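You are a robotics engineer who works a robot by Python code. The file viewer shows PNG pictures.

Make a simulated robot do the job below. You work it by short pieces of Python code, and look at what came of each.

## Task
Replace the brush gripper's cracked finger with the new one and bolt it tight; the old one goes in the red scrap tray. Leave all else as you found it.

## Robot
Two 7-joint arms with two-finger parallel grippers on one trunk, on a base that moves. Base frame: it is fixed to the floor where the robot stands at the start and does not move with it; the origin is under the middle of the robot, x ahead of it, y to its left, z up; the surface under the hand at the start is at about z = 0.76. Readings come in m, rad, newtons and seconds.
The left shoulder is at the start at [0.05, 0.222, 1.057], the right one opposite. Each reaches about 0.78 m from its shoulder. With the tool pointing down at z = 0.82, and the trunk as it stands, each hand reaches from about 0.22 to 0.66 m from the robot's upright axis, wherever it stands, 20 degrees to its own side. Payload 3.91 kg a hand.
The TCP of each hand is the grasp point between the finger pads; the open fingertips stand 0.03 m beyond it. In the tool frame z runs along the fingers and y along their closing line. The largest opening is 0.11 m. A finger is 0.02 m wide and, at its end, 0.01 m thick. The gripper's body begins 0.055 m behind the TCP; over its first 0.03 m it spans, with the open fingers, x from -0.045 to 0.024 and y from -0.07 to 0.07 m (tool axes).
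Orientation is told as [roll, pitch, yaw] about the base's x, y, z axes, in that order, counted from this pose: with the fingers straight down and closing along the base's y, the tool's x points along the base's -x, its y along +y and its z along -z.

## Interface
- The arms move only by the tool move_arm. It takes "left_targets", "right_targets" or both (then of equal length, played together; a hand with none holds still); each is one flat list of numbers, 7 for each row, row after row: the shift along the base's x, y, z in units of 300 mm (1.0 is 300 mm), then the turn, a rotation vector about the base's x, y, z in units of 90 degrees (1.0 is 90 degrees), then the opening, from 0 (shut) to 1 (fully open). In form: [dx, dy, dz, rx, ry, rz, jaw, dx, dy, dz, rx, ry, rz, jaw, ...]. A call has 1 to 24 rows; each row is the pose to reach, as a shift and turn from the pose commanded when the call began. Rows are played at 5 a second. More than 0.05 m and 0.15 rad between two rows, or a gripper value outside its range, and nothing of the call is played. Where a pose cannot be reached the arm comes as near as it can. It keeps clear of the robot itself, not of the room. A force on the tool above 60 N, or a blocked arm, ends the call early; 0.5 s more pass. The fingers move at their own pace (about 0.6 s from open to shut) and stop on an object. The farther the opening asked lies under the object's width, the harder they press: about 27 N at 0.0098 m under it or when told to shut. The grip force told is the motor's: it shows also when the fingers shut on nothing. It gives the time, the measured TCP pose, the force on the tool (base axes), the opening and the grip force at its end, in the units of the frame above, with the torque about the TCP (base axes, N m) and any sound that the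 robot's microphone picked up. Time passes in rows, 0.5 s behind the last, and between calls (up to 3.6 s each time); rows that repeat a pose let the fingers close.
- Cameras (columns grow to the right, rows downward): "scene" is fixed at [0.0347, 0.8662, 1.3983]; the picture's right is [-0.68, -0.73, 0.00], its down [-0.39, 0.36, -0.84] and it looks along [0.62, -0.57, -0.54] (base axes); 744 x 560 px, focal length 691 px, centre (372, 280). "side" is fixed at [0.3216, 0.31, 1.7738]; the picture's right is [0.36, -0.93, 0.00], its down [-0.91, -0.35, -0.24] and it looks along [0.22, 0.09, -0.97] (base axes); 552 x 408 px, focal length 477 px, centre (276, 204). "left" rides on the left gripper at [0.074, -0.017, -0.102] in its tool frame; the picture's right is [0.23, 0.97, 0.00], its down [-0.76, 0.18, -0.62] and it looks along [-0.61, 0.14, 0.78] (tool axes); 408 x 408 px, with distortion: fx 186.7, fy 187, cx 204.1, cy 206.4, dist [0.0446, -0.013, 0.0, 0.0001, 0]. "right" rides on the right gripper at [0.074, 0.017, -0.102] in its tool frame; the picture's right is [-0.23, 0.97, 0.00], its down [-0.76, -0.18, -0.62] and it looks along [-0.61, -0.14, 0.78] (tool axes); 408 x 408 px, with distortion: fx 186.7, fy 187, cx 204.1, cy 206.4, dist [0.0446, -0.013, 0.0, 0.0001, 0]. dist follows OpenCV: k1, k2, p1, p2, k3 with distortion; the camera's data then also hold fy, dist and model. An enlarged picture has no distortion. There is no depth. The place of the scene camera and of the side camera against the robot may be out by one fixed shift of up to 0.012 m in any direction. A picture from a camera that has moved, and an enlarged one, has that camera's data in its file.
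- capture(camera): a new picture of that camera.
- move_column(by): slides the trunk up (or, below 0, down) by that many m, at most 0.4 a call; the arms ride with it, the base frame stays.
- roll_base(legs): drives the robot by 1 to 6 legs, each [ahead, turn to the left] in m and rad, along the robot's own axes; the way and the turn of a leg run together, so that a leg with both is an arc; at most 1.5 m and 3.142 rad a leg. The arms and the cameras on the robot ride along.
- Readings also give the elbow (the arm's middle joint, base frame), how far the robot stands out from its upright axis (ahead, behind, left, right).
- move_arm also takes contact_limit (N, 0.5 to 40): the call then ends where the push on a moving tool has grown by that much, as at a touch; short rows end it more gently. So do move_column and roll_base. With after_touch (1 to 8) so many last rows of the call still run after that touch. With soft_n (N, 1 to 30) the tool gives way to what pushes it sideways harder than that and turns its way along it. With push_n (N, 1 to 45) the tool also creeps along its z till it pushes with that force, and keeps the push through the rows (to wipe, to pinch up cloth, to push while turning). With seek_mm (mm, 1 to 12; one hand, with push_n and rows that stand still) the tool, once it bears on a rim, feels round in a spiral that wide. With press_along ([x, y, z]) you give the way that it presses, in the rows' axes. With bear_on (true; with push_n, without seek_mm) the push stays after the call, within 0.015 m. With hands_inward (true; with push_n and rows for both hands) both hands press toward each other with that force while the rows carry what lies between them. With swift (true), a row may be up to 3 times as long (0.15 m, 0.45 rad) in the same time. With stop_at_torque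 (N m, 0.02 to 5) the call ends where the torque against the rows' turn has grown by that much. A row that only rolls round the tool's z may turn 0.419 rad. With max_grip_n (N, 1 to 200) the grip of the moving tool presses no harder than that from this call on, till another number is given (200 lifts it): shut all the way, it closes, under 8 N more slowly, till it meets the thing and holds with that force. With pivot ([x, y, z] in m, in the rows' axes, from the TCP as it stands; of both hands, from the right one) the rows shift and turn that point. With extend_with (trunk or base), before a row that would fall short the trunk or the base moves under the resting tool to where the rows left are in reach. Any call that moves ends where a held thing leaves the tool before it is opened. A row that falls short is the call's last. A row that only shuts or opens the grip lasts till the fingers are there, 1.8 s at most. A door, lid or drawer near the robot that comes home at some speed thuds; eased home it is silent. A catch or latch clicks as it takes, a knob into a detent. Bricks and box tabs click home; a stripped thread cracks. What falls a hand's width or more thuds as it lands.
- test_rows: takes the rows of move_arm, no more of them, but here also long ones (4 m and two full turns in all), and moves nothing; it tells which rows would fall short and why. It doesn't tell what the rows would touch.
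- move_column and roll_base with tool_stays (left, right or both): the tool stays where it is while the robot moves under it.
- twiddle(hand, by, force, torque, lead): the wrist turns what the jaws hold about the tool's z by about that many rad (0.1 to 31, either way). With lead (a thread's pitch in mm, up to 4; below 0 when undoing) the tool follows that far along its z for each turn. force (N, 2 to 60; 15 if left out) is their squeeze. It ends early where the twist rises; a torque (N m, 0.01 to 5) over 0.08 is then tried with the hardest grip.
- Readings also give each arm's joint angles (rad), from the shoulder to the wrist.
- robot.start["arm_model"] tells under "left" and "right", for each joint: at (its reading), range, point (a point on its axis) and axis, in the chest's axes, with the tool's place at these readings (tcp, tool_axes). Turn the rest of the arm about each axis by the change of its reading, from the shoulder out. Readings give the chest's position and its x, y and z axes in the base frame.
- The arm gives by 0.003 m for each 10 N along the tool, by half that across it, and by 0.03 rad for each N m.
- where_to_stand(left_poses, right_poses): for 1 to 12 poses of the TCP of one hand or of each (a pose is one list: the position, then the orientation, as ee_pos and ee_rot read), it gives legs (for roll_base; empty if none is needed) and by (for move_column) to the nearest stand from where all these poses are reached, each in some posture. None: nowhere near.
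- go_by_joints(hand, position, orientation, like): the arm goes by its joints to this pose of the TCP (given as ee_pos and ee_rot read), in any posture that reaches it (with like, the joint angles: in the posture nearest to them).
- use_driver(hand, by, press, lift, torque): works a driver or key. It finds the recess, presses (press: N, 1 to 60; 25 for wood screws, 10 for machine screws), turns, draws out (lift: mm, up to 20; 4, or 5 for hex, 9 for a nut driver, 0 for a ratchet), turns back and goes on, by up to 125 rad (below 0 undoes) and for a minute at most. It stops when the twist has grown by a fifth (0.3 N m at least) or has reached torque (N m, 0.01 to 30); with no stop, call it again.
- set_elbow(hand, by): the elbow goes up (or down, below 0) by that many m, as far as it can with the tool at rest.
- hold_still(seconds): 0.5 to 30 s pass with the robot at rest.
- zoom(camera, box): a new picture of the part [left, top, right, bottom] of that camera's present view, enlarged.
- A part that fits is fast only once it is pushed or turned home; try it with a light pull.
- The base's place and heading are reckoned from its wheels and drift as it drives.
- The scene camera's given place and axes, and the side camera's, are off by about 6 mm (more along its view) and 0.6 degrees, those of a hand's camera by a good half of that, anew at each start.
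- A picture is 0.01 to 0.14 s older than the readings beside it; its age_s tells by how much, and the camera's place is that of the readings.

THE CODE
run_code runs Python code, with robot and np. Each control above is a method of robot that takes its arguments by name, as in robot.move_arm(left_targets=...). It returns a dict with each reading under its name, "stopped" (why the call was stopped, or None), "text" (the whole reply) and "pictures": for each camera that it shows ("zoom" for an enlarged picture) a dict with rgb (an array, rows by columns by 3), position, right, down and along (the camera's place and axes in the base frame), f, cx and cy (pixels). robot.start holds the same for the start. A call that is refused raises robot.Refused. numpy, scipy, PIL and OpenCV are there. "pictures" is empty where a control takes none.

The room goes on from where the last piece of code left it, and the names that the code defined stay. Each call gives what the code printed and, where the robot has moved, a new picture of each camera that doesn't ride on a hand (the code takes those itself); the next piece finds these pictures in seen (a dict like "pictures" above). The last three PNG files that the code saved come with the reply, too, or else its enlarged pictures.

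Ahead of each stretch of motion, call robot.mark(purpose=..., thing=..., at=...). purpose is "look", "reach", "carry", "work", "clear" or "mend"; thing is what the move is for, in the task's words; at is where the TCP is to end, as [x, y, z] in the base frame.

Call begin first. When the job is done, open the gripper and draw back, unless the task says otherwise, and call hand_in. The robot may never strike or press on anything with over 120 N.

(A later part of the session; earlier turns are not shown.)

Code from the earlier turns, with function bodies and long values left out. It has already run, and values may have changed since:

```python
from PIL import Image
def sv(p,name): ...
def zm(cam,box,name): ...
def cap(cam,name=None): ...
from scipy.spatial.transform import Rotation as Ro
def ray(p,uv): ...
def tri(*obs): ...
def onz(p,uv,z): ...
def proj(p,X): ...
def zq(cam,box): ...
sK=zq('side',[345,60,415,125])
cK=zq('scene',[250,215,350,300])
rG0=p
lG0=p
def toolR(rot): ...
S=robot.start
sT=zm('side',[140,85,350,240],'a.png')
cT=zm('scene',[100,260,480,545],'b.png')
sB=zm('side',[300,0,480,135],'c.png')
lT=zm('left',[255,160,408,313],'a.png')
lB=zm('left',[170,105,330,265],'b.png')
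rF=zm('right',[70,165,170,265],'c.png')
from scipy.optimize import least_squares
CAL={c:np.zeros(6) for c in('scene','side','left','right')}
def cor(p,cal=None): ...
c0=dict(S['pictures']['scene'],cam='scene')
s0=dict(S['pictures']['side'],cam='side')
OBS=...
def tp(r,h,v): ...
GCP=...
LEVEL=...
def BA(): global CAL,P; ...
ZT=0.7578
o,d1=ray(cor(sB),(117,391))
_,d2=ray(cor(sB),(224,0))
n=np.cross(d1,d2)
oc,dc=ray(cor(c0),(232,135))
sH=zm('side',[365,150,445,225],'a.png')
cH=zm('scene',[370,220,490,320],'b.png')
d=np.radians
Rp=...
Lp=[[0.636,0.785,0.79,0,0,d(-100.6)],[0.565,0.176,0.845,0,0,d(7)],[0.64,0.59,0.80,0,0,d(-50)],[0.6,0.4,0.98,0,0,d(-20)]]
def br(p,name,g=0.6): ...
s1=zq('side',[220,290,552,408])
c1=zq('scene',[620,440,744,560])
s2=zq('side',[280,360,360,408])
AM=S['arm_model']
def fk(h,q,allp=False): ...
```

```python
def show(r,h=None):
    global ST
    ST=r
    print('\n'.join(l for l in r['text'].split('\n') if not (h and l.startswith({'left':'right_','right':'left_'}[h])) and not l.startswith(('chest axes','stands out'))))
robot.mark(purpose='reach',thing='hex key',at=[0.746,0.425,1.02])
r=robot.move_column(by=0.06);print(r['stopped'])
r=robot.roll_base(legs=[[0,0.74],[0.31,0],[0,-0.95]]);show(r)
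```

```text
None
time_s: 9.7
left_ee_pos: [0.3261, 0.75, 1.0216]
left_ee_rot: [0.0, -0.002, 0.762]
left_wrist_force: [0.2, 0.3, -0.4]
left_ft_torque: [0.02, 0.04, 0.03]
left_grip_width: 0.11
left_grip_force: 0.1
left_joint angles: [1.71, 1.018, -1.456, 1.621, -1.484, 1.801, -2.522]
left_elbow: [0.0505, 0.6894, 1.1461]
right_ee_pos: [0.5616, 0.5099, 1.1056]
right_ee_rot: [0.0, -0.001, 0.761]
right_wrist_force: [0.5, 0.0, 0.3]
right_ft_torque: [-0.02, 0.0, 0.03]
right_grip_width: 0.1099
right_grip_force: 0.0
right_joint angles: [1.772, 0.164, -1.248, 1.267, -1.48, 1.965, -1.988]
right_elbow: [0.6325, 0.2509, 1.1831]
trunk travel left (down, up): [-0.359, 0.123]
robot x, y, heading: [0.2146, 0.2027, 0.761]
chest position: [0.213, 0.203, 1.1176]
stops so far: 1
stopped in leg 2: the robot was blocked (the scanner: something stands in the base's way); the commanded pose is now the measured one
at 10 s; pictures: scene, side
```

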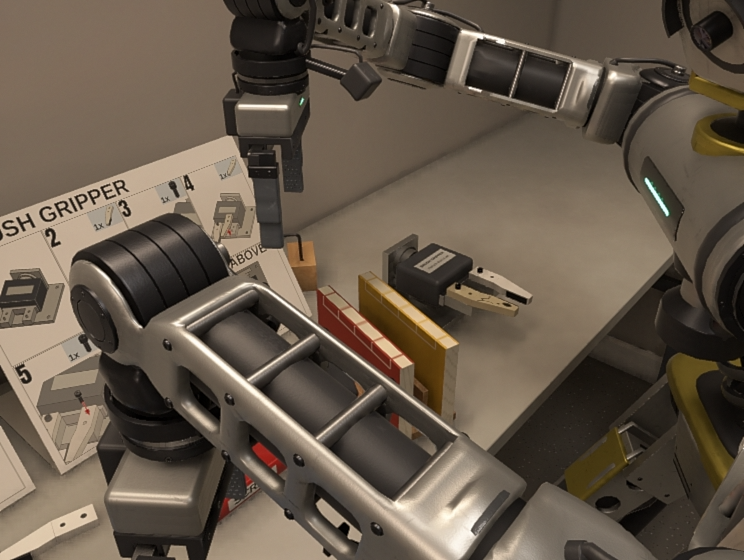

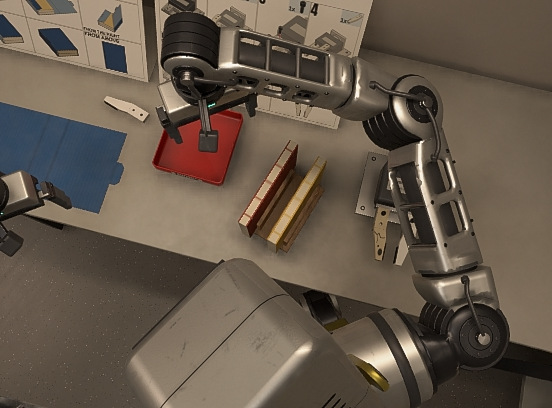

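```python
def Z(cam,box,name=None,g=0.75):
    p=zq(cam,[float(b) for b in box]);p['cam']=cam
    if name: br(p,name,g)
    return p
p=Z('scene',[500,280,744,540],'a.png',0.6)
cG2=Z('scene',[425,235,545,325],'b.png')
p=Z('side',[150,45,270,160],'c.png')
```

```text
at 10 s; pictures: a.png, b.png, c.png
```

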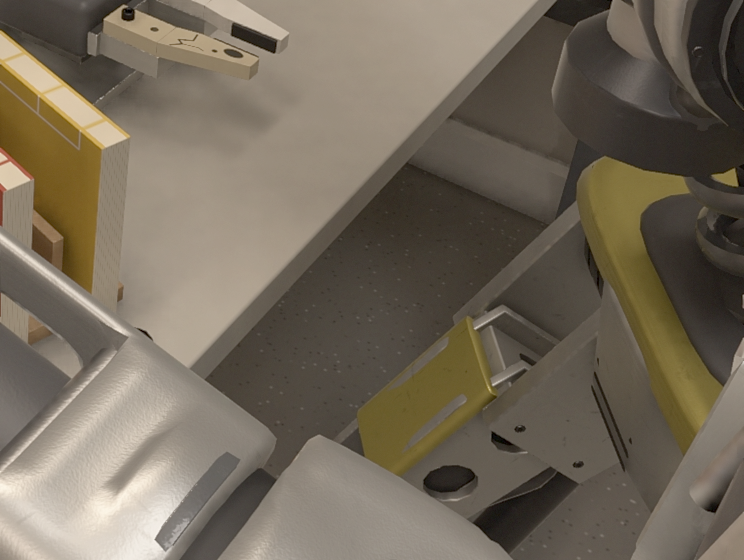

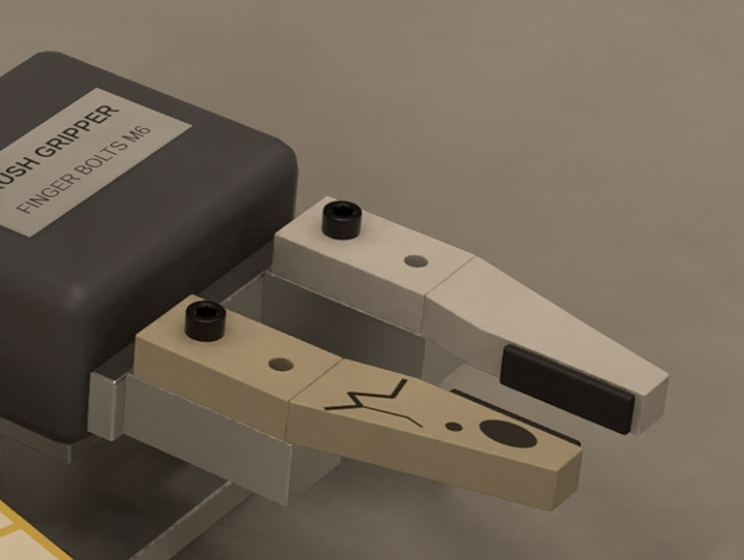

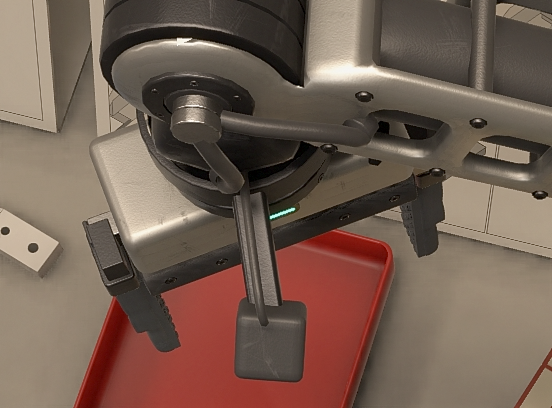

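```python
robot.mark(purpose='reach',thing='hex key',at=[0.74,0.40,1.02])
r=robot.roll_base(legs=[[0,-0.99]]);show(r)
```

```text
time_s: 12.7
left_ee_pos: [0.7354, 0.4009, 1.0213]
left_ee_rot: [0.0, 0.0, -0.244]
left_wrist_force: [-0.2, -0.4, 0.5]
left_ft_torque: [-0.04, 0.01, -0.01]
left_grip_width: 0.11
left_grip_force: 0.1
left_joint angles: [1.709, 1.018, -1.454, 1.623, -1.485, 1.801, -2.52]
left_elbow: [0.537, 0.5982, 1.1449]
right_ee_pos: [0.6589, 0.0744, 1.1058]
right_ee_rot: [-0.001, -0.001, -0.242]
right_wrist_force: [0.0, -0.3, -0.5]
right_ft_torque: [0.01, 0.0, -0.01]
right_grip_width: 0.1099
right_grip_force: 0.1
right_joint angles: [1.772, 0.166, -1.248, 1.271, -1.48, 1.965, -1.988]
right_elbow: [0.4794, -0.1259, 1.1826]
trunk travel left (down, up): [-0.359, 0.123]
robot x, y, heading: [0.2106, 0.2008, -0.244]
chest position: [0.2129, 0.2031, 1.1177]
stops so far: 1
at 13 s; pictures: scene, side
```

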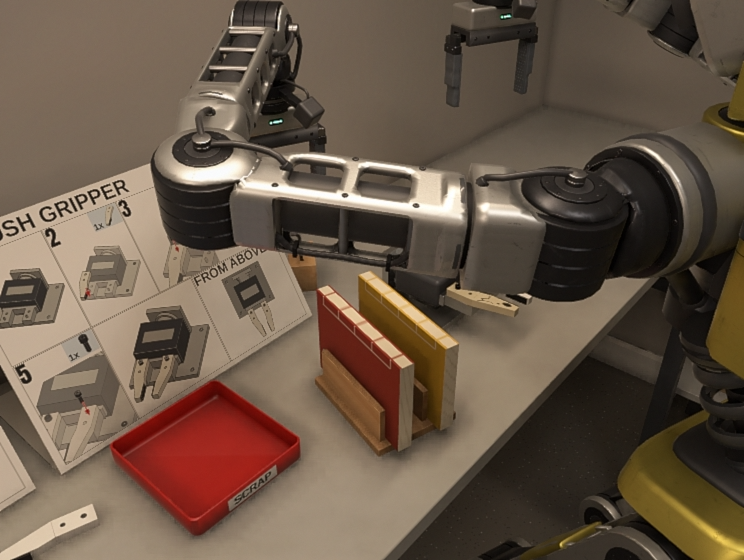

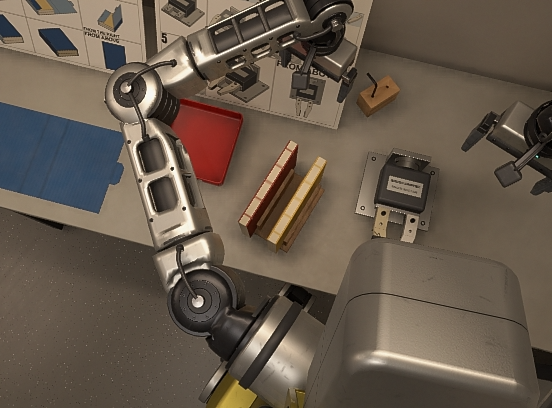

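```python
S1=ST
cR1=Z('scene',[430,25,550,115],'a.png')
sR1=Z('side',[450,105,520,160],'b.png')
sL1=Z('side',[315,55,395,120],'c.png')
for h,ps in (('right',(cR1,sR1)),('left',(sL1,))):
    for p in ps:
        print(h,[ (x,y,proj(cor(p),tp(S1,h,[x,y,0.03])).round(0).tolist()) for x in(-.01,.01) for y in (-.065,-.055,.055,.065)])
```

```text
right [(-0.01, -0.065, [528.0, 404.0]), (-0.01, -0.055, [495.0, 410.0]), (-0.01, 0.055, [114.0, 485.0]), (-0.01, 0.065, [78.0, 492.0]), (0.01, -0.065, [582.0, 426.0]), (0.01, -0.055, [548.0, 433.0]), (0.01, 0.055, [164.0, 510.0]), (0.01, 0.065, [127.0, 517.0])]
right [(-0.01, -0.065, [666.0, 581.0]), (-0.01, -0.055, [623.0, 554.0]), (-0.01, 0.055, [156.0, 263.0]), (-0.01, 0.065, [114.0, 237.0]), (0.01, -0.065, [620.0, 658.0]), (0.01, -0.055, [577.0, 630.0]), (0.01, 0.055, [108.0, 337.0]), (0.01, 0.065, [67.0, 311.0])]
left [(-0.01, -0.065, [208.0, 247.0]), (-0.01, -0.055, [179.0, 228.0]), (-0.01, 0.055, [-137.0, 27.0]), (-0.01, 0.065, [-165.0, 9.0]), (0.01, -0.065, [169.0, 299.0]), (0.01, -0.055, [140.0, 281.0]), (0.01, 0.055, [-177.0, 78.0]), (0.01, 0.065, [-205.0, 60.0])]
at 13 s; pictures: a.png, b.png, c.png
```

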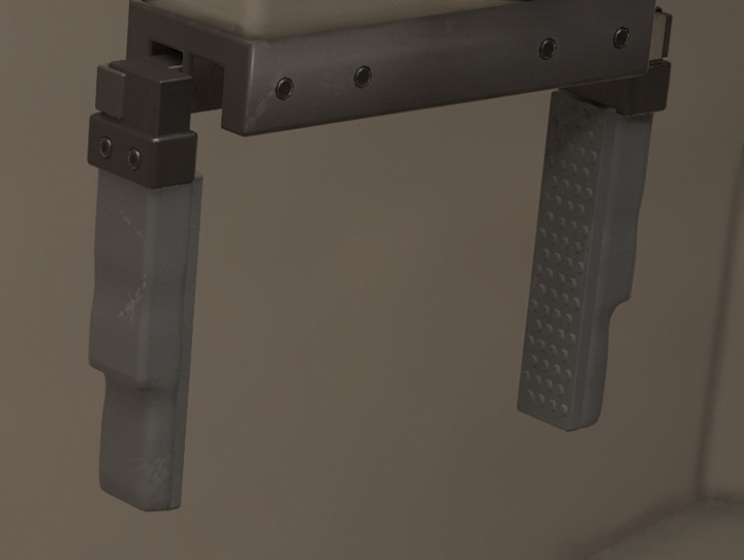

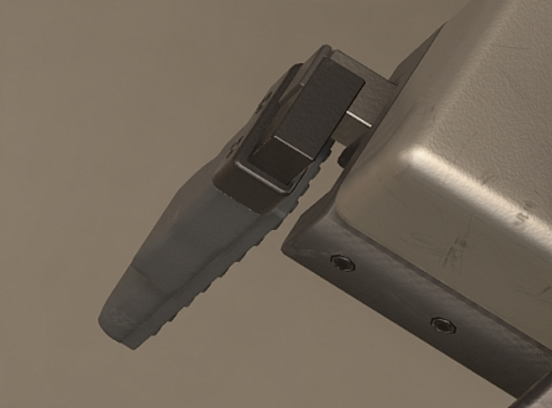

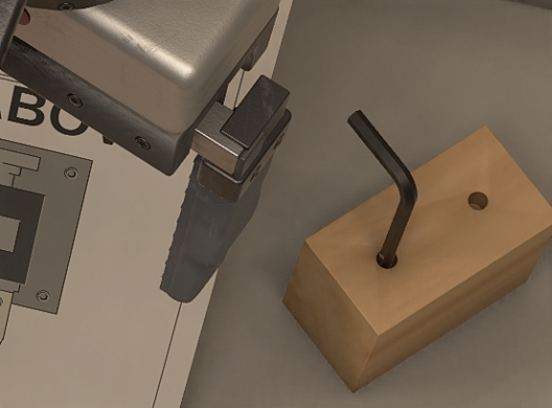

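```python
def C(cam,name=None,g=0.85):
    p=dict(cap(cam));p['cam']=cam
    if name: br(p,name,g)
    return p
def ZA(cam,X,half,name=None,g=0.75):
    p=C(cam);u,v=proj(cor(p),X);H,W=p['rgb'].shape[:2];hx=half*W/H
    u=np.clip(u,hx,W-hx);v=np.clip(v,half,H-half)
    return Z(cam,[u-hx,v-half,u+hx,v+half],name,g)
l1=C('left','a.png');r1=C('right','b.png')
rG1=ZA('right',P['dow']+[0.02,-0.03,0],50,'c.png')
```

```text
at 13 s; pictures: a.png, b.png, c.png
```

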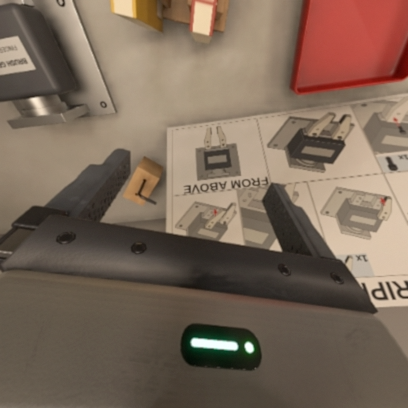

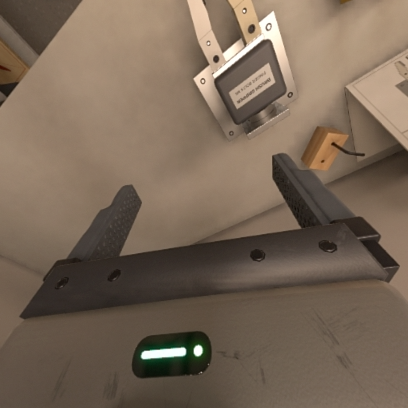

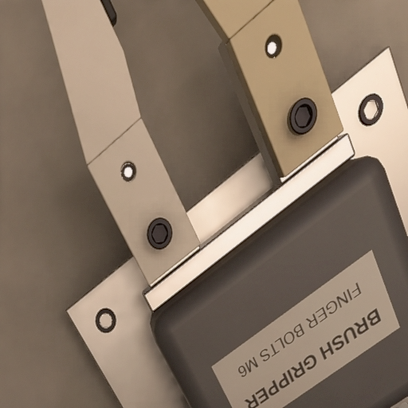

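```python
rK1=ZA('right',P['keyhole']+[0,0,0.01],36,'a.png')
lK1=ZA('left',P['keyhole']+[0,0,0.01],36,'b.png')
lG1=Z('left',[0,0,220,220],'c.png')
for p in(rK1,lK1):print({n:proj(cor(p),P[n]).round(0).tolist() for n in('keyhole','hole2','keyend','blkB','blkC','blkD','blkBb')})
```

```text
{'keyhole': [191.0, 194.0], 'hole2': [137.0, 292.0], 'keyend': [359.0, 259.0], 'blkB': [165.0, 133.0], 'blkC': [61.0, 330.0], 'blkD': [160.0, 344.0], 'blkBb': [101.0, 95.0]}
{'keyhole': [211.0, 188.0], 'hole2': [167.0, 269.0], 'keyend': [273.0, 320.0], 'blkB': [171.0, 111.0], 'blkC': [88.0, 278.0], 'blkD': [201.0, 332.0], 'blkBb': [211.0, 50.0]}
at 13 s; pictures: a.png, b.png, c.png
```

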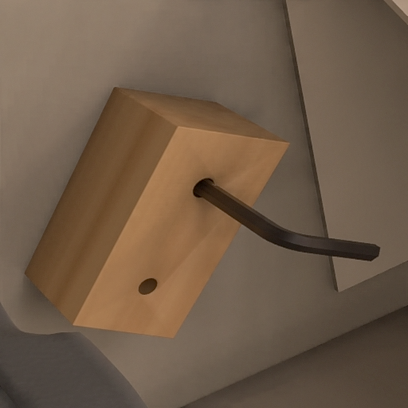

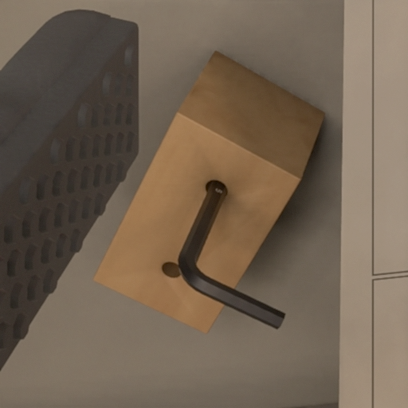

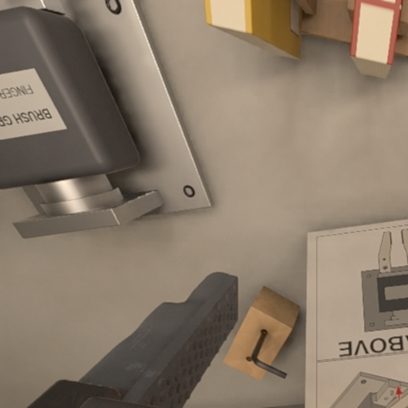

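```python
for p in(lG0,lT,lB,rG0,rF):p['old']=True
GCP=[(p,uv,X,True) for p,uv,X in GCP]
GCP+=[(cR1,(516,410),tp(S1,'right',(-.01,-.055,.03)),False),(cR1,(568,433),tp(S1,'right',(.01,-.055,.03)),False),(cR1,(98,489),tp(S1,'right',(-.01,.065,.03)),False),(cR1,(145,514),tp(S1,'right',(.01,.065,.03)),False),(cR1,(181,508),tp(S1,'right',(.01,.055,.03)),False),
 (sR1,(135,351),tp(S1,'right',(.01,.055,.03)),False),(sR1,(94,326),tp(S1,'right',(.01,.065,.03)),False),(sL1,(158,288),tp(S1,'left',(.01,-.055,.03)),False),(sL1,(187,306),tp(S1,'left',(.01,-.065,.03)),False),
 (lK1,(138,22),tp(S1,'left',(.01,-.055,.03)),False),(lK1,(139,155),tp(S1,'left',(-.01,-.055,.03)),False)]
def add(p,**k):
    for n,uv in k.items(): OBS.setdefault(n,[]).append((p,uv))
del OBS['keybend']
add(sK,blkA=(149,208))
add(rK1,keyhole=(204,188),hole2=(148,286.5),keyend=(376,252),blkB=(178,126),blkC=(73,324),blkD=(174,338),blkBb=(115,87),blkA=(289,142))
add(lK1,keyhole=(216,190),hole2=(171.5,269),keyend=(281,321),blkB=(178,112),blkC=(93,279),blkD=(206,333),blkBb=(216,51),blkA=(301,179))
add(rG1,bolt=(303,116),dow=(274.5,45),bolt2=(159,233.5),dow2=(128.5,170.5),pla=(371,109),plb=(105.5,320),gk1=(87,166),gk2=(141,118))
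add(lG1,pla=(112.5,3),plc=(189,191),pld=(212,206))
add(sH,plc=(106,47),pld=(80,8))
add(cG2,bolt=(205,311),bolt2=(342,210),dow=(281,364.5),dow2=(416,261),oc1=(136,334),oc2=(192,294),ok1=(290,401),ok2=(343,358),otip1=(558,470),otip2=(582,447),gtip1=(669,374),gtip2=(645,395),gk1=(474,256),gk2=(425,295))
LEVEL[1].append('blkA');LEVEL[5]+=['plc']
ODO=np.zeros(3)
def BA(v=True):
    global CAL,P,ODO
    names=[n for n in OBS if len(OBS[n])>1];cams=list(CAL)
    x0=np.concatenate([CAL[c] for c in cams]+[ODO]+[P[n] if n in P else tri(*[(cor(p),uv) for p,uv in OBS[n]])[0] for n in names])
    def un(x): return {c:x[6*i:6*i+6] for i,c in enumerate(cams)},x[24:27],{n:x[27+3*i:30+3*i] for i,n in enumerate(names)}
    def res(x,v=False):
        cal,od,pts=un(x);r=[];cc={};Rz=Ro.from_euler('z',od[2]).as_matrix();t=np.array([od[0],od[1],0])
        def Cc(p):
            if id(p) not in cc:
                q=cor(p,cal)
                if p.get('old'):
                    q['position']=Rz@q['position']+t
                    for k in('right','down','along'):q[k]=Rz@q[k]
                cc[id(p)]=q
            return cc[id(p)]
        for n in names:
            for p,uv in OBS[n]:
                q=Cc(p);e=proj(q,pts[n])-uv
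                s=np.hypot(1,0.00015*p['f']/((pts[n]-q['position'])@q['along']));r+=list(e/s)
                if v and np.abs(e).max()>2*s: print(n,p['cam'],e)
        for p,uv,X,old in GCP:
            e=proj(Cc(p),Rz@X+t if old else X)-uv;r+=list(e/2.5)
            if v and np.abs(e).max()>2.5: print('gcp',p['cam'],e)
        for L in LEVEL:
            z=np.array([pts[n][2] for n in L]);r+=list((z-z.mean())/0.0002)
        for c in cams:
            f=c in('scene','side');r+=list(cal[c][:3]/(0.012 if f else 0.003))+list(cal[c][3:]/(0.015 if f else 0.006))
        return np.array(r)
    s=least_squares(res,x0,x_scale=0.001,loss='soft_l1',f_scale=2,max_nfev=25);res(s.x,v)
    CAL,ODO,P=un(s.x)
BA();print(ODO)
for c in CAL:print(c,CAL[c])
for n in P:print(n,P[n])
def line3(*obs):
    ns=[];os_=[]
    for p,a,b in obs:
        o,d1=ray(cor(p),a);_,d2=ray(cor(p),b);n=np.cross(d1,d2);ns.append(n/np.linalg.norm(n));os_.append(o)
    N=np.array(ns);u=np.linalg.svd(N)[2][-1];X=np.linalg.lstsq(np.vstack([N,u]),np.append((N*np.array(os_)).sum(1),u@P['keyhole']),rcond=None)[0]
    return X,u
LA=line3((sK,(230,226),(249,172)),(cK,(381,296),(369,170)),(rK1,(205,189),(262,226)),(lK1,(215,193),(192,250)))
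SA=line3((sK,(197,85),(243,142)),(cK,(231,138),(335,131)),(rK1,(376,252),(305,244)),(lK1,(281,321),(208,286)))
print(LA,SA,np.degrees(np.arctan2(SA[1][1],SA[1][0])))
for z in(0.77,0.808,0.8565):print(LA[0]+LA[1]*(z-LA[0][2])/LA[1][2])
```

```text
bolt side [ 2.1762 -0.5444]
otip1 right [ 2.5348 -3.7658]
otip1 left [-2.2152  0.536 ]
gtip1 right [1.5504 2.1098]
gtip2 left [-2.3587  0.6972]
gcp scene [ 2.5454 -0.0659]
gcp scene [-1.5069 -3.59  ]
gcp side [3.4454 1.8368]
gcp right [-2.6179  0.3189]
gcp right [-3.2129  1.1681]
gcp left [-1.5189  2.9324]
gcp left [-1.6078  2.8063]
gcp left [-6.4452  0.0163]
gcp left [-8.4631  0.3396]
gcp scene [-7.1163 -1.4979]
gcp scene [-5.4575 -1.8853]
gcp scene [-4.8985  0.485 ]
gcp side [-2.9726  1.1107]
gcp side [-3.6838 -0.129 ]
gcp left [ 4.3196 -4.7181]
gcp left [ 2.9313 -2.0733]
[ 0.0013  0.0055 -0.0026]
scene [-0.0083 -0.0026  0.0139 -0.0005 -0.0003  0.0055]
side [-0.0007  0.0004  0.0004 -0.0017 -0.0011 -0.0053]
left [ 0.0031  0.0007 -0.0014  0.0039  0.0031 -0.0082]
right [ 0.0012 -0.0033 -0.0009  0.004   0.007  -0.0014]
keyhole [0.8426 0.2877 0.8118]
hole2 [0.8753 0.2651 0.8118]
keyend [0.8616 0.3163 0.8601]
blkB [0.8141 0.2811 0.8118]
blkC [0.8791 0.2361 0.8119]
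blkD [0.9037 0.2715 0.812 ]
blkBb [0.8147 0.281  0.7622]
nbolt [0.6289 0.7578 0.7736]
ndow [0.6329 0.7792 0.7735]
nc1 [0.6379 0.7441 0.7735]
nc2 [0.6151 0.7483 0.7735]
nc2b [0.6152 0.7486 0.7622]
nk1 [0.646  0.787  0.7735]
nk2 [0.6229 0.7912 0.7735]
ntip1 [0.642  0.8512 0.7735]
ntip2 [0.6301 0.8532 0.7735]
bolt [0.5962 0.185  0.8332]
dow [0.5743 0.1824 0.8273]
bolt2 [0.6033 0.1256 0.8333]
dow2 [0.5814 0.1229 0.8272]
ok1 [0.5631 0.1925 0.8271]
ok2 [0.566  0.1693 0.8271]
otip1 [0.5024 0.1698 0.827 ]
otip2 [0.5042 0.1582 0.8271]
oc2 [0.6092 0.1743 0.8272]
oc1 [0.6064 0.198  0.8273]
gtip1 [0.5089 0.1183 0.8271]
gtip2 [0.5075 0.1299 0.8271]
gk1 [0.5733 0.11   0.8271]
gk2 [0.5702 0.1334 0.8271]
plb [0.6233 0.092  0.7728]
pla [0.6076 0.2225 0.7728]
rbk1 [0.6473 0.4091 0.9023]
rbk2 [0.6447 0.3912 0.9023]
rbk3 [0.461  0.4421 0.9023]
rbk4 [0.4574 0.4239 0.9023]
ybk1 [0.637  0.3462 0.9013]
ybk2 [0.6339 0.3279 0.9014]
ybk3 [0.4496 0.3796 0.903 ]
ybk4 [0.4464 0.3614 0.9033]
brd [0.7608 0.3362 0.7649]
blkA [0.8388 0.3166 0.8118]
plc [0.7224 0.2363 0.7728]
pld [0.7351 0.2516 0.771 ]
(array([0.843 , 0.2879, 0.8118]), array([0.013 , 0.0303, 0.9995])) (array([0.8426, 0.2864, 0.8588]), array([0.544 , 0.8388, 0.023 ])) 57.03433480541801
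[0.8425 0.2867 0.77  ]
[0.843  0.2878 0.808 ]
[0.8436 0.2893 0.8565]
at 13 s; pictures: none, as the robot has not moved
```

```python
r=robot.capture(camera='left');print(r['text']);print(r.keys())
def camtool(p,r,h):
    R=toolR(r[h+'_ee_rot']);return R.T@(p['position']-np.array(r[h+'_ee_pos'])),R.T@np.stack([p['right'],p['down'],p['along']],1)
print(camtool(lG0,S,'left'),camtool(lK1,S1,'left'),camtool(rG0,S,'right'),camtool(rK1,S1,'right'),sep='\n')
```

```text
taken
dict_keys(['stopped', 'text', 'taken', 'pictures'])
(array([ 0.0736, -0.018 , -0.1013]), array([[ 0.2273, -0.7628, -0.6054],
       [ 0.9738,  0.1763,  0.1435],
       [-0.0026, -0.6221,  0.7829]]))
(array([ 0.0722, -0.0186, -0.1004]), array([[ 0.228 , -0.762 , -0.6063],
       [ 0.9737,  0.179 ,  0.1411],
       [ 0.001 , -0.6225,  0.7827]]))
(array([ 0.0721,  0.0171, -0.1021]), array([[-0.2281, -0.7614, -0.6068],
       [ 0.9737, -0.1796, -0.1406],
       [-0.0019, -0.6229,  0.7824]]))
(array([ 0.0728,  0.0161, -0.1022]), array([[-0.2275, -0.761 , -0.6076],
       [ 0.9737, -0.1775, -0.1424],
       [ 0.0005, -0.624 ,  0.7815]]))
at 13 s; pictures: none, as the robot has not moved
```

```python
def orth(R):
    U,_,Vt=np.linalg.svd(R);return U@Vt
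MT={'left':(np.array([0.0735,-0.0172,-0.1018]),orth(np.array([[0.2277,-0.7618,-0.6065],[0.9737,0.1781,0.1419],[0,-0.6229,0.7824]]))),
    'right':(np.array([0.0735,0.0172,-0.1018]),orth(np.array([[-0.2277,-0.7618,-0.6065],[0.9737,-0.1781,-0.1419],[0,-0.6229,0.7824]])))}
STN={};DST={}
def station(name,r,h,p,old=False):
    Rc=orth(np.stack([p['right'],p['down'],p['along']],1))@MT[h][1].T;tc=p['position']-Rc@MT[h][0]
    STN[name]=((tc+np.array(r[h+'_ee_pos']))/2,orth(Rc+toolR(r[h+'_ee_rot'])),old);DST[name]=np.zeros(6)
def stp(n,dst=None,od=None):
    t,R,old=STN[n];d_=(dst or DST)[n];t=t+d_[:3];R=Ro.from_rotvec(d_[3:]).as_matrix()@R
    if old:
        od=ODO if od is None else od;Rz=Ro.from_euler('z',od[2]).as_matrix();t=Rz@t+[od[0],od[1],0];R=Rz@R
    return t,R
def cor(p,cal=None,dst=None,od=None,tool=False):
    c=(cal or CAL)[p['cam']]
    if tool or 'st' in p:
        t,Rt=(np.zeros(3),np.eye(3)) if tool else stp(p['st'],dst,od)
        o=t+Rt@MT[p['cam']][0];R=Rt@MT[p['cam']][1]
    else: R=orth(np.stack([p['right'],p['down'],p['along']],1));o=np.array(p['position'])
    q=dict(p);q['position']=o+R@c[:3];q['right'],q['down'],q['along']=(R@Ro.from_rotvec(c[3:]).as_matrix()).T
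    return q
station('L0',S,'left',lG0,True);station('R0',S,'right',rG0,True);station('L1',S1,'left',lK1);station('R1',S1,'right',rK1)
for n,ps in dict(L0=(lG0,lT,lB),R0=(rG0,rF),L1=(lK1,lG1),R1=(rK1,rG1)).items():
    for p in ps:p['st']=n
G2=[]
for p,uv,X,old in GCP:
    r=S if old else S1
    h=min(('left','right'),key=lambda h:np.linalg.norm(X-r[h+'_ee_pos']))
    G2.append((p,uv,h[0].upper()+('0' if old else '1'),toolR(r[h+'_ee_rot']).T@(X-r[h+'_ee_pos'])))
DIST=[('bolt','bolt2',0.060),('dow','dow2',0.060)]
def BA(v=True):
    global CAL,P,ODO,DST
    names=[n for n in OBS if len(OBS[n])>1];cams=list(CAL);sts=list(STN);k0=27+6*len(sts)
    x0=np.concatenate([CAL[c] for c in cams]+[ODO]+[DST[s] for s in sts]+[P[n] if n in P else tri(*[(cor(p),uv) for p,uv in OBS[n]])[0] for n in names])
    def un(x): return {c:x[6*i:6*i+6] for i,c in enumerate(cams)},x[24:27],{s:x[27+6*i:33+6*i] for i,s in enumerate(sts)},{n:x[k0+3*i:k0+3+3*i] for i,n in enumerate(names)}
    def res(x,v=False):
        cal,od,dst,pts=un(x);r=[];cc={}
        def Cc(p):
            if id(p) not in cc: cc[id(p)]=cor(p,cal,dst,od)
            return cc[id(p)]
        for n in names:
            for p,uv in OBS[n]:
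                q=Cc(p);e=proj(q,pts[n])-uv
                s=np.hypot(1,0.0001*p['f']/((pts[n]-q['position'])@q['along']));r+=list(e/s)
                if v and np.abs(e).max()>2*s: print(n,p['cam'],p.get('st'),e)
        for p,uv,s,X in G2:
            t,R=stp(s,dst,od);e=proj(Cc(p),t+R@X)-uv;r+=list(e/2.)
            if v and np.abs(e).max()>2.5: print('gcp',p['cam'],s,e)
        for L in LEVEL:
            z=np.array([pts[n][2] for n in L]);r+=list((z-z.mean())/0.0002)
        for s in sts:r+=list(dst[s][:3]/0.0006)+list(dst[s][3:]/0.0015)
        for c in cams:
            f=c in('scene','side');r+=list(cal[c][:3]/(0.012 if f else 0.003))+list(cal[c][3:]/(0.015 if f else 0.006))
        return np.array(r)
    s=least_squares(res,x0,x_scale=0.001,loss='soft_l1',f_scale=2,max_nfev=10);res(s.x,v)
    CAL,ODO,DST,P=un(s.x)
import time;t0=time.time();BA();print(time.time()-t0,ODO)
for c in CAL:print(c,CAL[c])
for s in DST:print(s,DST[s])
for n in('keyhole','keyend','blkBb','nbolt','ndow','bolt','dow','bolt2'):print(n,P[n])
LA=line3((sK,(230,226),(249,172)),(cK,(381,296),(369,170)),(rK1,(205,189),(262,226)),(lK1,(215,193),(192,250)))
for z in(0.77,0.808,0.8585):print(LA[0]+LA[1]*(z-LA[0][2])/LA[1][2])
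```

```text
bolt side None [ 2.0728 -0.4814]
otip1 right R0 [ 1.6928 -2.9436]
gtip1 right R0 [0.9205 2.7434]
gcp left L0 [-3.7486  0.0335]
4.513584613800049 [ 0.0015  0.0049 -0.0007]
scene [-0.006  -0.0055  0.0148 -0.0035 -0.0023  0.0031]
side [ 0.0004  0.0011  0.0027 -0.0011 -0.0014 -0.0061]
left [ 0.0015  0.0001  0.0004  0.004   0.0038 -0.0073]
right [ 0.0016 -0.0018 -0.0001  0.005   0.0048 -0.0026]
L0 [ 0.0001 -0.0006  0.0006 -0.0009 -0.     -0.0002]
R0 [-0.0001  0.0006  0.0002  0.0002  0.0001  0.0005]
L1 [0.0001 0.0002 0.     0.0007 0.0002 0.0008]
R1 [-0.0002 -0.0001 -0.0007  0.0001  0.0002 -0.0008]
keyhole [0.8433 0.2874 0.8101]
keyend [0.8623 0.3159 0.8585]
blkBb [0.8153 0.2806 0.7607]
nbolt [0.6292 0.7569 0.7721]
ndow [0.6332 0.7783 0.772 ]
bolt [0.5965 0.1846 0.833 ]
dow [0.5746 0.182  0.8273]
bolt2 [0.6036 0.1253 0.8331]
[0.8433 0.2864 0.77  ]
[0.8438 0.2875 0.808 ]
[0.8445 0.289  0.8585]
at 13 s; pictures: none, as the robot has not moved
```

```python
from scipy.interpolate import PchipInterpolator
D0=np.diag([-1.,1,-1])
def YR(yaw,up=(0,0,1)):
    up=np.array(up,float);up/=np.linalg.norm(up);ax=np.cross([0,0,1],up)
    return Ro.from_rotvec(ax/ (np.linalg.norm(ax)+1e-12)*np.arccos(up[2])).as_matrix()@Ro.from_euler('z',yaw,degrees=True).as_matrix()@D0
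CMD={'left':[*stp('L1'),0.11],'right':[*stp('R1'),0.11]}
def dense(h,wps):
    t0,R0,j0=CMD[h];K=[np.r_[0,0,0,0,0,0,j0]]
    for X,R,j in wps:
        K.append(np.r_[np.array(X)-t0,K[-1][3:6] if R is None else Ro.from_matrix(R@R0.T).as_rotvec(),K[-1][6] if j is None else j])
    K=np.array(K);dd=np.diff(K,axis=0)
    s=np.r_[0,np.cumsum(np.maximum(np.maximum(np.linalg.norm(dd[:,:3],axis=1)/0.05,np.linalg.norm(dd[:,3:6],axis=1)/0.15),1e-3))]
    return PchipInterpolator(s,K)(np.linspace(0,s[-1],400))
def plan(v=0.04,w=0.135,n=None,**hs):
    Ds={h:dense(h,wp) for h,wp in hs.items()};Ls={}
    for h,Dn in Ds.items():
        dd=np.diff(Dn,axis=0);Ls[h]=np.r_[0,np.cumsum(np.maximum(np.linalg.norm(dd[:,:3],axis=1)/v,np.linalg.norm(dd[:,3:6],axis=1)/w)+1e-9)]
    L=max(l[-1] for l in Ls.values())
    if n is None:n=max(2,int(np.ceil(L+1.6)))
    sp=np.minimum(1,np.minimum(np.arange(1,n+1),np.arange(n,0,-1))*0.4);u=np.cumsum(sp)/sp.sum()
    out={}
    for h,Dn in Ds.items():
        out[h]=np.stack([np.interp(u*Ls[h][-1],Ls[h],Dn[:,k]) for k in range(7)],1)
    return out
def enc(rows): return {h+'_targets':[float(x) for x in (np.array(a)/[.3,.3,.3,np.pi/2,np.pi/2,np.pi/2,.11]).clip([-99]*6+[0],[99]*6+[1]).ravel()] for h,a in rows.items()}
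def sync(h,r): CMD[h][0]=np.array(r[h+'_ee_pos']);CMD[h][1]=toolR(r[h+'_ee_rot'])
def brief(r,hs):
    global ST;ST=r
    for h in hs:print(h,'pos',r[h+'_ee_pos'],'cmd',CMD[h][0],'rot',r[h+'_ee_rot'],'F',r[h+'_wrist_force'],'T',r[h+'_ft_torque'],'grip',r[h+'_grip_width'],r[h+'_grip_force'],'\n   q',r[h+'_joint angles'],'elbow',r[h+'_elbow'])
    print('t',r['time_s'],'chest',r['chest position'],[l for l in r['text'].split('\n') if not l.startswith(('left_','right_','time_s','trunk travel','robot x','stands out','chest'))])
def play(rows,**kw):
    r=robot.move_arm(**enc(rows),**kw)
    for h,a in rows.items():
        a=np.array(a)
        CMD[h]=[CMD[h][0]+a[-1,:3],Ro.from_rotvec(a[-1,3:6]).as_matrix()@CMD[h][1],a[-1,6]]
        if r['stopped'] or 'push_n' in kw or 'soft_n' in kw: sync(h,r)
    brief(r,rows);return r
def test(rows):print({h:len(a) for h,a in rows.items()},robot.test_rows(**enc(rows))['text'])
KUP=np.array([0.014,0.029,1]);KG=np.array([0.8445,0.289,0.857])
rows=plan(left=[((0.79,0.305,0.995),YR(28),0.06),(KG+KUP*0.055,YR(57,KUP),0.03)]);test(rows)
test(plan(left=[((0.79,0.305,0.995),YR(28),0.06),(KG+KUP*0.055,YR(57,KUP),0.03),(KG,None,None)]))
```

```text
{'left': 11} every row is in reach
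{'left': 13} every row is in reach
at 13 s; pictures: scene, side
```

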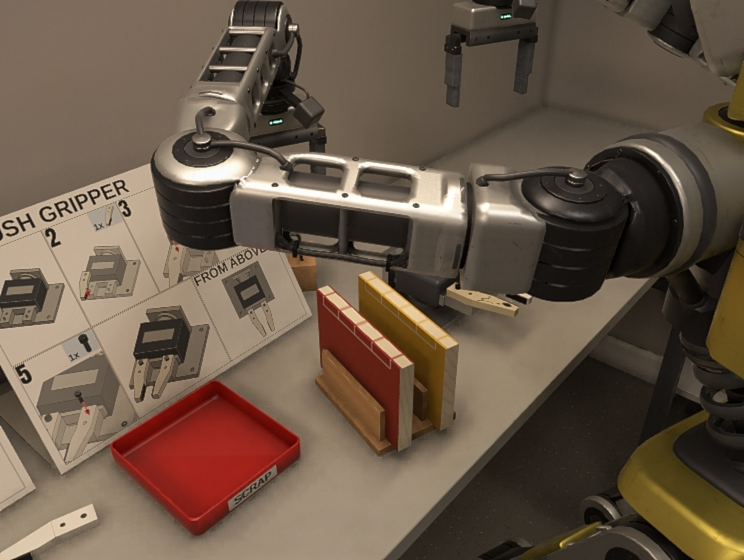

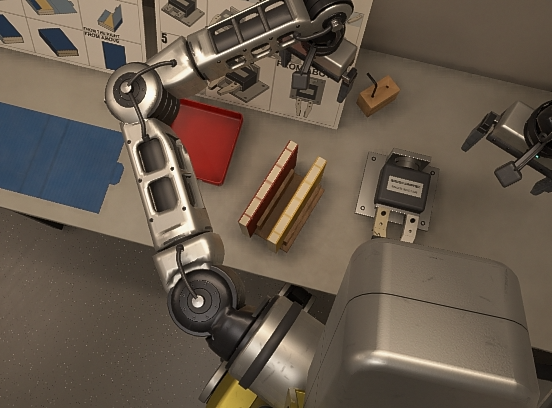

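```python
robot.mark(purpose='reach',thing='hex key',at=KG.tolist())
r=play(rows)
def ZA(cam,X,half,name=None,g=0.75,st=None):
    p=C(cam)
    if st:
        if st not in STN: station(st,ST,cam,p)
        p['st']=st
    u,v=proj(cor(p),X);H,W=p['rgb'].shape[:2];hx=half*W/H
    u=np.clip(u,hx,W-hx);v=np.clip(v,half,H-half)
    q=Z(cam,[u-hx,v-half,u+hx,v+half],name,g)
    if st:q['st']=st
    return q
def pj(p,*ns):print(p['cam'],{n:proj(cor(p),P[n]).round(0).tolist() for n in ns})
lK2=ZA('left',KG+[0,0,-0.01],60,'a.png',st='L2');pj(lK2,'keyhole','hole2','keyend','blkA','blkB','blkC','blkD','blkBb')
rK2=ZA('right',KG+[0,0,0.03],60,'b.png',st='R1')
cK2=ZA('scene',KG+[0,0,0.06],80,'c.png')
```

```text
left pos [0.8474, 0.2903, 0.9107] cmd [0.8453 0.2906 0.912 ] rot [-0.003, 0.029, 0.996] F [-0.1, 0.1, 0.0] T [0.03, 0.0, 0.01] grip 0.0299 0.0 
   q [1.518, 0.468, -1.52, 0.876, -1.595, 1.56, -1.496] elbow [0.6099, 0.4508, 1.1061]
t 15.4 chest [0.2129, 0.203, 1.1177] ["left joints allow a turn about the tool's z of: [1.396, -4.363]", 'stops so far: 1']
left {'keyhole': [205.0, 150.0], 'hole2': [82.0, 117.0], 'keyend': [177.0, 320.0], 'blkA': [243.0, 226.0], 'blkB': [286.0, 99.0], 'blkC': [25.0, 23.0], 'blkD': [11.0, 166.0], 'blkBb': [270.0, 63.0]}
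at 15 s; pictures: scene, side, a.png, b.png, c.png
```

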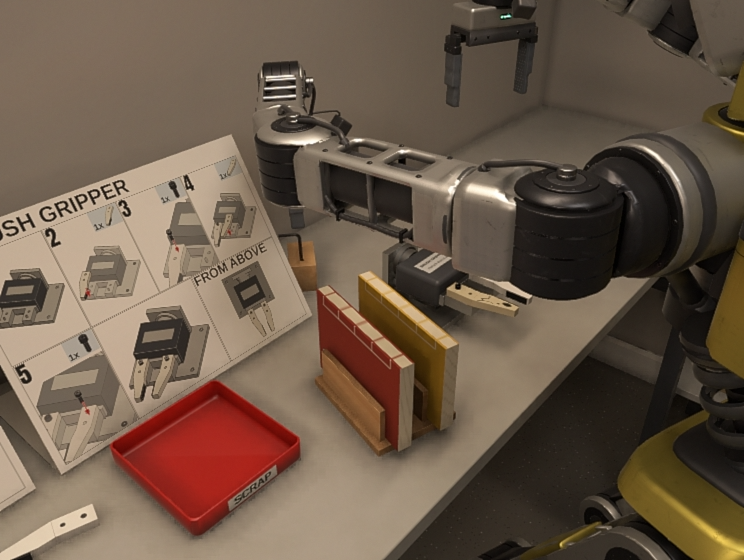

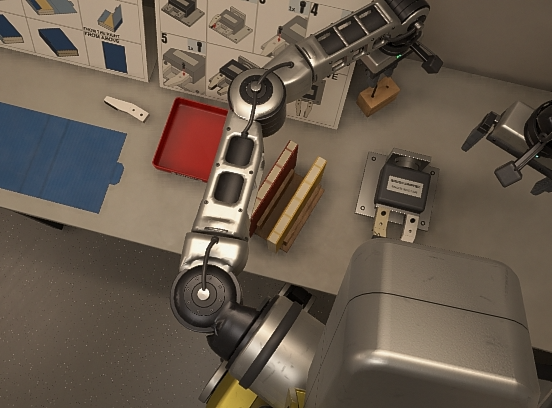

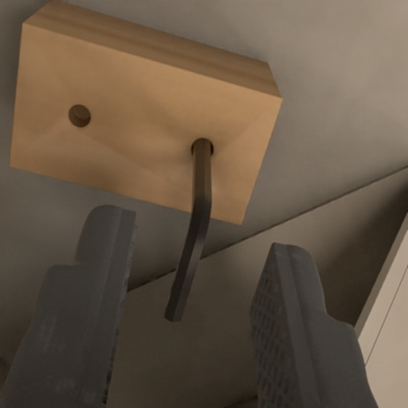

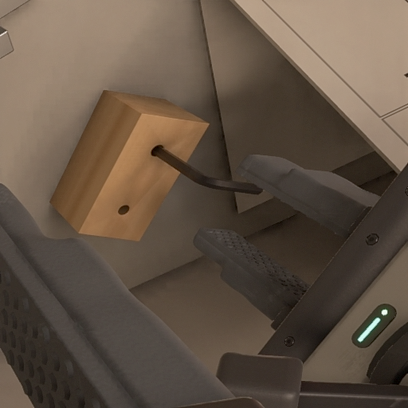

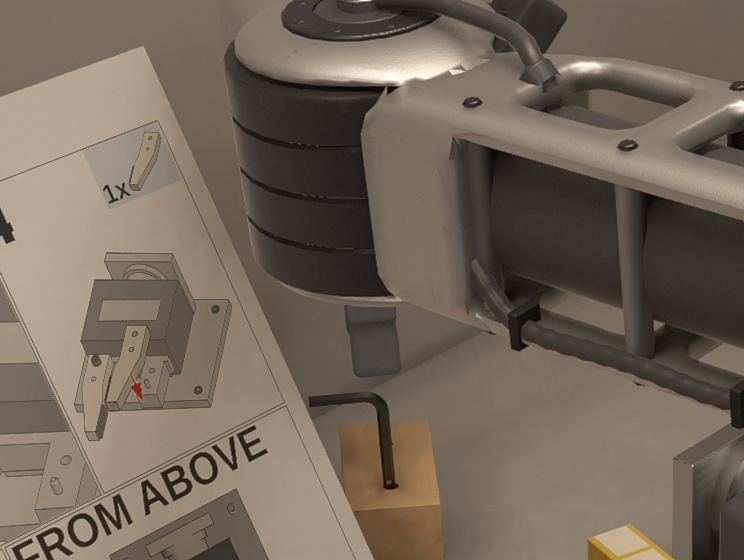

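```python
add(lK2,keyhole=(202.5,149),hole2=(79.5,115.5),keyend=(173.5,317),blkA=(241,224),blkB=(283,98),blkC=(22,23),blkD=(9,165),blkBb=(267,62))
G2+=[(lK2,(137,212),'L2',np.array([.01,-.015,.03])),(lK2,(272,241),'L2',np.array([.01,.015,.03])),(lK2,(249,304),'L2',np.array([-.01,.015,.03])),
 (cK2,(354,378),'L2',np.array([-.01,.025,.03])),(cK2,(401,375),'L2',np.array([.01,.025,.03]))]
BA()
for c in CAL:print(c,CAL[c])
t,R=stp('L2');print(t,R[:,2])
LA=line3((sK,(230,226),(249,172)),(cK,(381,296),(369,170)),(rK1,(205,189),(262,226)),(lK1,(215,193),(192,250)),(lK2,(202.5,150),(202,205)))
for z in(0.77,0.81,0.8585):
    X=LA[0]+LA[1]*(z-LA[0][2])/LA[1][2];print(X,R.T@(X-t))
print('end',P['keyend'],R.T@(P['keyend']-t))
o,d1=ray(cor(sB),(117,391));_,d2=ray(cor(sB),(224,0));n=np.cross(d1,d2)
oc,dc=ray(cor(cK2),(143,45));BT=oc+dc*((o-oc)@n)/(dc@n);print(BT)
for u in np.linspace(0.4,1,7):
    X=P['brd']+(BT-P['brd'])*u;print('board edge in tool at grasp',R.T@(X-t)-[0,0,0.054])
p=ZA('right',KG+[0,0,0.1],75,'a.png',st='R1')
p=Z('side',[345,0,455,85],'b.png')
```

```text
bolt side None [ 2.1022 -0.4764]
otip1 right R0 [ 1.681  -2.9653]
gtip1 right R0 [0.8708 2.7042]
gcp left L0 [-3.2005 -0.0556]
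gcp left L2 [ 2.7867 -1.1172]
gcp left L2 [-2.8037 -1.3785]
gcp left L2 [-3.8564  6.3901]
scene [-0.0059 -0.0056  0.0145 -0.0038 -0.0025  0.0028]
side [-0.0001  0.0011  0.0025 -0.0011 -0.0006 -0.0061]
left [ 0.0014  0.0001  0.0006  0.0042  0.0035 -0.0068]
right [ 0.0018 -0.0019 -0.0002  0.0045  0.0038 -0.0028]
[0.8471 0.2901 0.9109] [-0.0139 -0.0252 -0.9996]
[0.8436 0.2861 0.77  ] [0.0012 0.001  0.1409]
[0.8442 0.2873 0.81  ] [0.001  0.0011 0.1009]
[0.8449 0.2888 0.8585] [0.0008 0.0012 0.0524]
end [0.863  0.3156 0.8577] [-0.0315  0.0006  0.0523]
[0.908  0.3531 1.0253]
board edge in tool at grasp [-0.0306  0.0512 -0.0121]
board edge in tool at grasp [-0.0392  0.0398 -0.0385]
board edge in tool at grasp [-0.0479  0.0284 -0.065 ]
board edge in tool at grasp [-0.0566  0.017  -0.0915]
board edge in tool at grasp [-0.0653  0.0057 -0.1179]
board edge in tool at grasp [-0.074  -0.0057 -0.1444]
board edge in tool at grasp [-0.0827 -0.0171 -0.1709]
at 15 s; pictures: a.png, b.png
```

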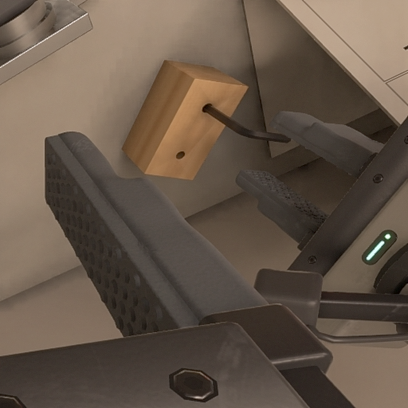

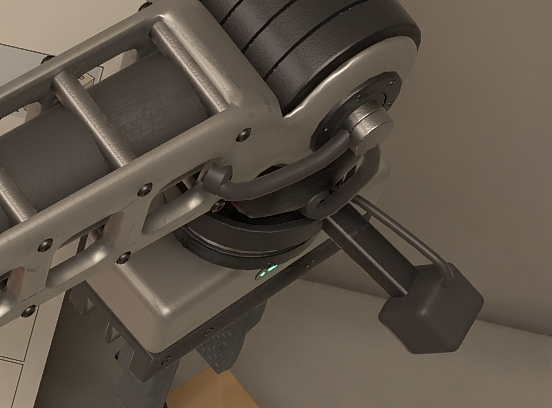

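```python
def rel(h,dX,j=None,rv=(0,0,0),n=None,v=0.02,**kw):
    t,R,j0=CMD[h]
    return play(plan(v=v,n=n,**{h:[(t+np.array(dX),Ro.from_rotvec(rv).as_matrix()@R,j)]}),**kw)
def jaw(h,j,**kw): return play({h:np.array([[0,0,0,0,0,0,j]])},**kw)
r=rel('left',R@np.array([0.0009,0.0011,0.048]),contact_limit=5)
if not r['stopped']:
    KCMD=[CMD['left'][0].copy(),CMD['left'][1].copy()]
    r=jaw('left',0);SK=r
lK3=ZA('left',KG+[0,0,-0.025],60,'a.png',st='L3')
rK3=ZA('right',KG+[0,0,-0.01],40,'b.png',st='R1')
```

```text
left pos [0.8444, 0.2882, 0.8637] cmd [0.8432 0.2892 0.864 ] rot [-0.002, 0.026, 0.995] F [1.0, 0.7, -0.4] T [0.0, -0.03, 0.02] grip 0.0299 0.1 
   q [1.44, 0.461, -1.536, 0.869, -1.618, 1.473, -1.496] elbow [0.6059, 0.4531, 1.0842]
t 17.8 chest [0.213, 0.203, 1.1177] ["left joints allow a turn about the tool's z of: [1.396, -4.363]", 'stops so far: 1']
left pos [0.8443, 0.2881, 0.8635] cmd [0.8432 0.2892 0.864 ] rot [-0.002, 0.028, 0.995] F [-0.2, -0.5, 0.9] T [0.02, 0.03, 0.02] grip 0.0045 26.9 
   q [1.438, 0.461, -1.536, 0.869, -1.618, 1.473, -1.496] elbow [0.6059, 0.4531, 1.0842]
t 18.3 chest [0.213, 0.203, 1.1176] ["left joints allow a turn about the tool's z of: [1.396, -4.363]", 'stops so far: 1']
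at 18 s; pictures: scene, side, a.png, b.png
```

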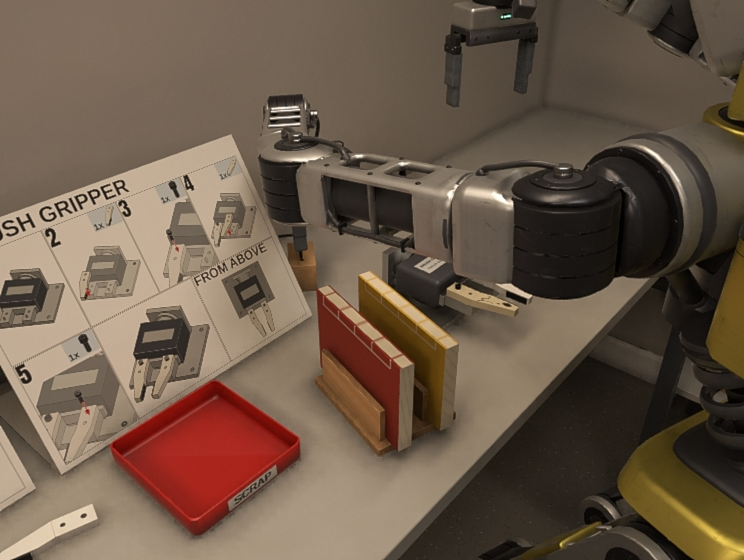

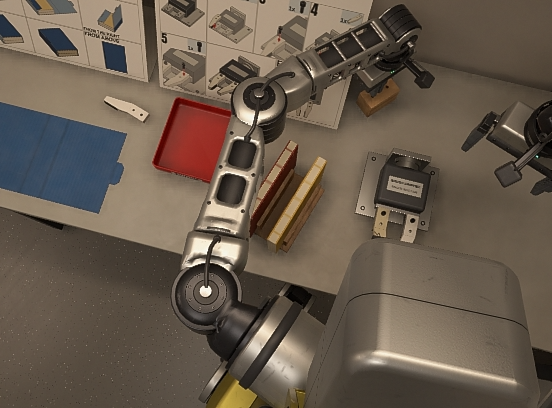

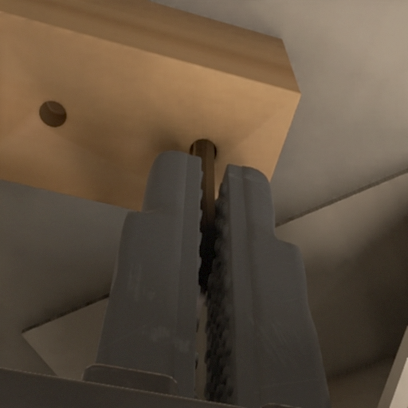

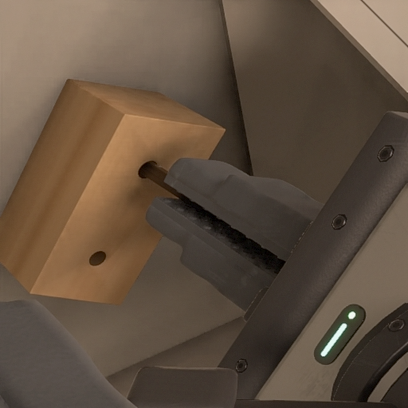

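```python
t,R,_=CMD['left'];up=-R[:,2];B=P['bolt'].copy()
a=plan(left=[(t+up*0.03,None,None),(t+up*0.075,None,None),((0.80,0.27,0.98),YR(57),None),((0.66,0.21,0.98),YR(57),None),((B[0],B[1],0.955),YR(57),None)],
       right=[((0.60,0.0,1.04),YR(0),0.06),((0.58,-0.025,0.98),YR(7),0.024)],v=0.028)
print(a['left'][:8,:3]);test(a)
```

```text
[[ 0.0002  0.0003  0.011 ]
 [ 0.0005  0.001   0.033 ]
 [ 0.0009  0.0019  0.0605]
 [-0.0028  0.0003  0.0872]
 [-0.0203 -0.0083  0.1063]
 [-0.0432 -0.0192  0.116 ]
 [-0.0683 -0.0306  0.116 ]
 [-0.0935 -0.0415  0.116 ]]
{'left': 15, 'right': 15} every row is in reach
at 18 s; pictures: scene, side
```

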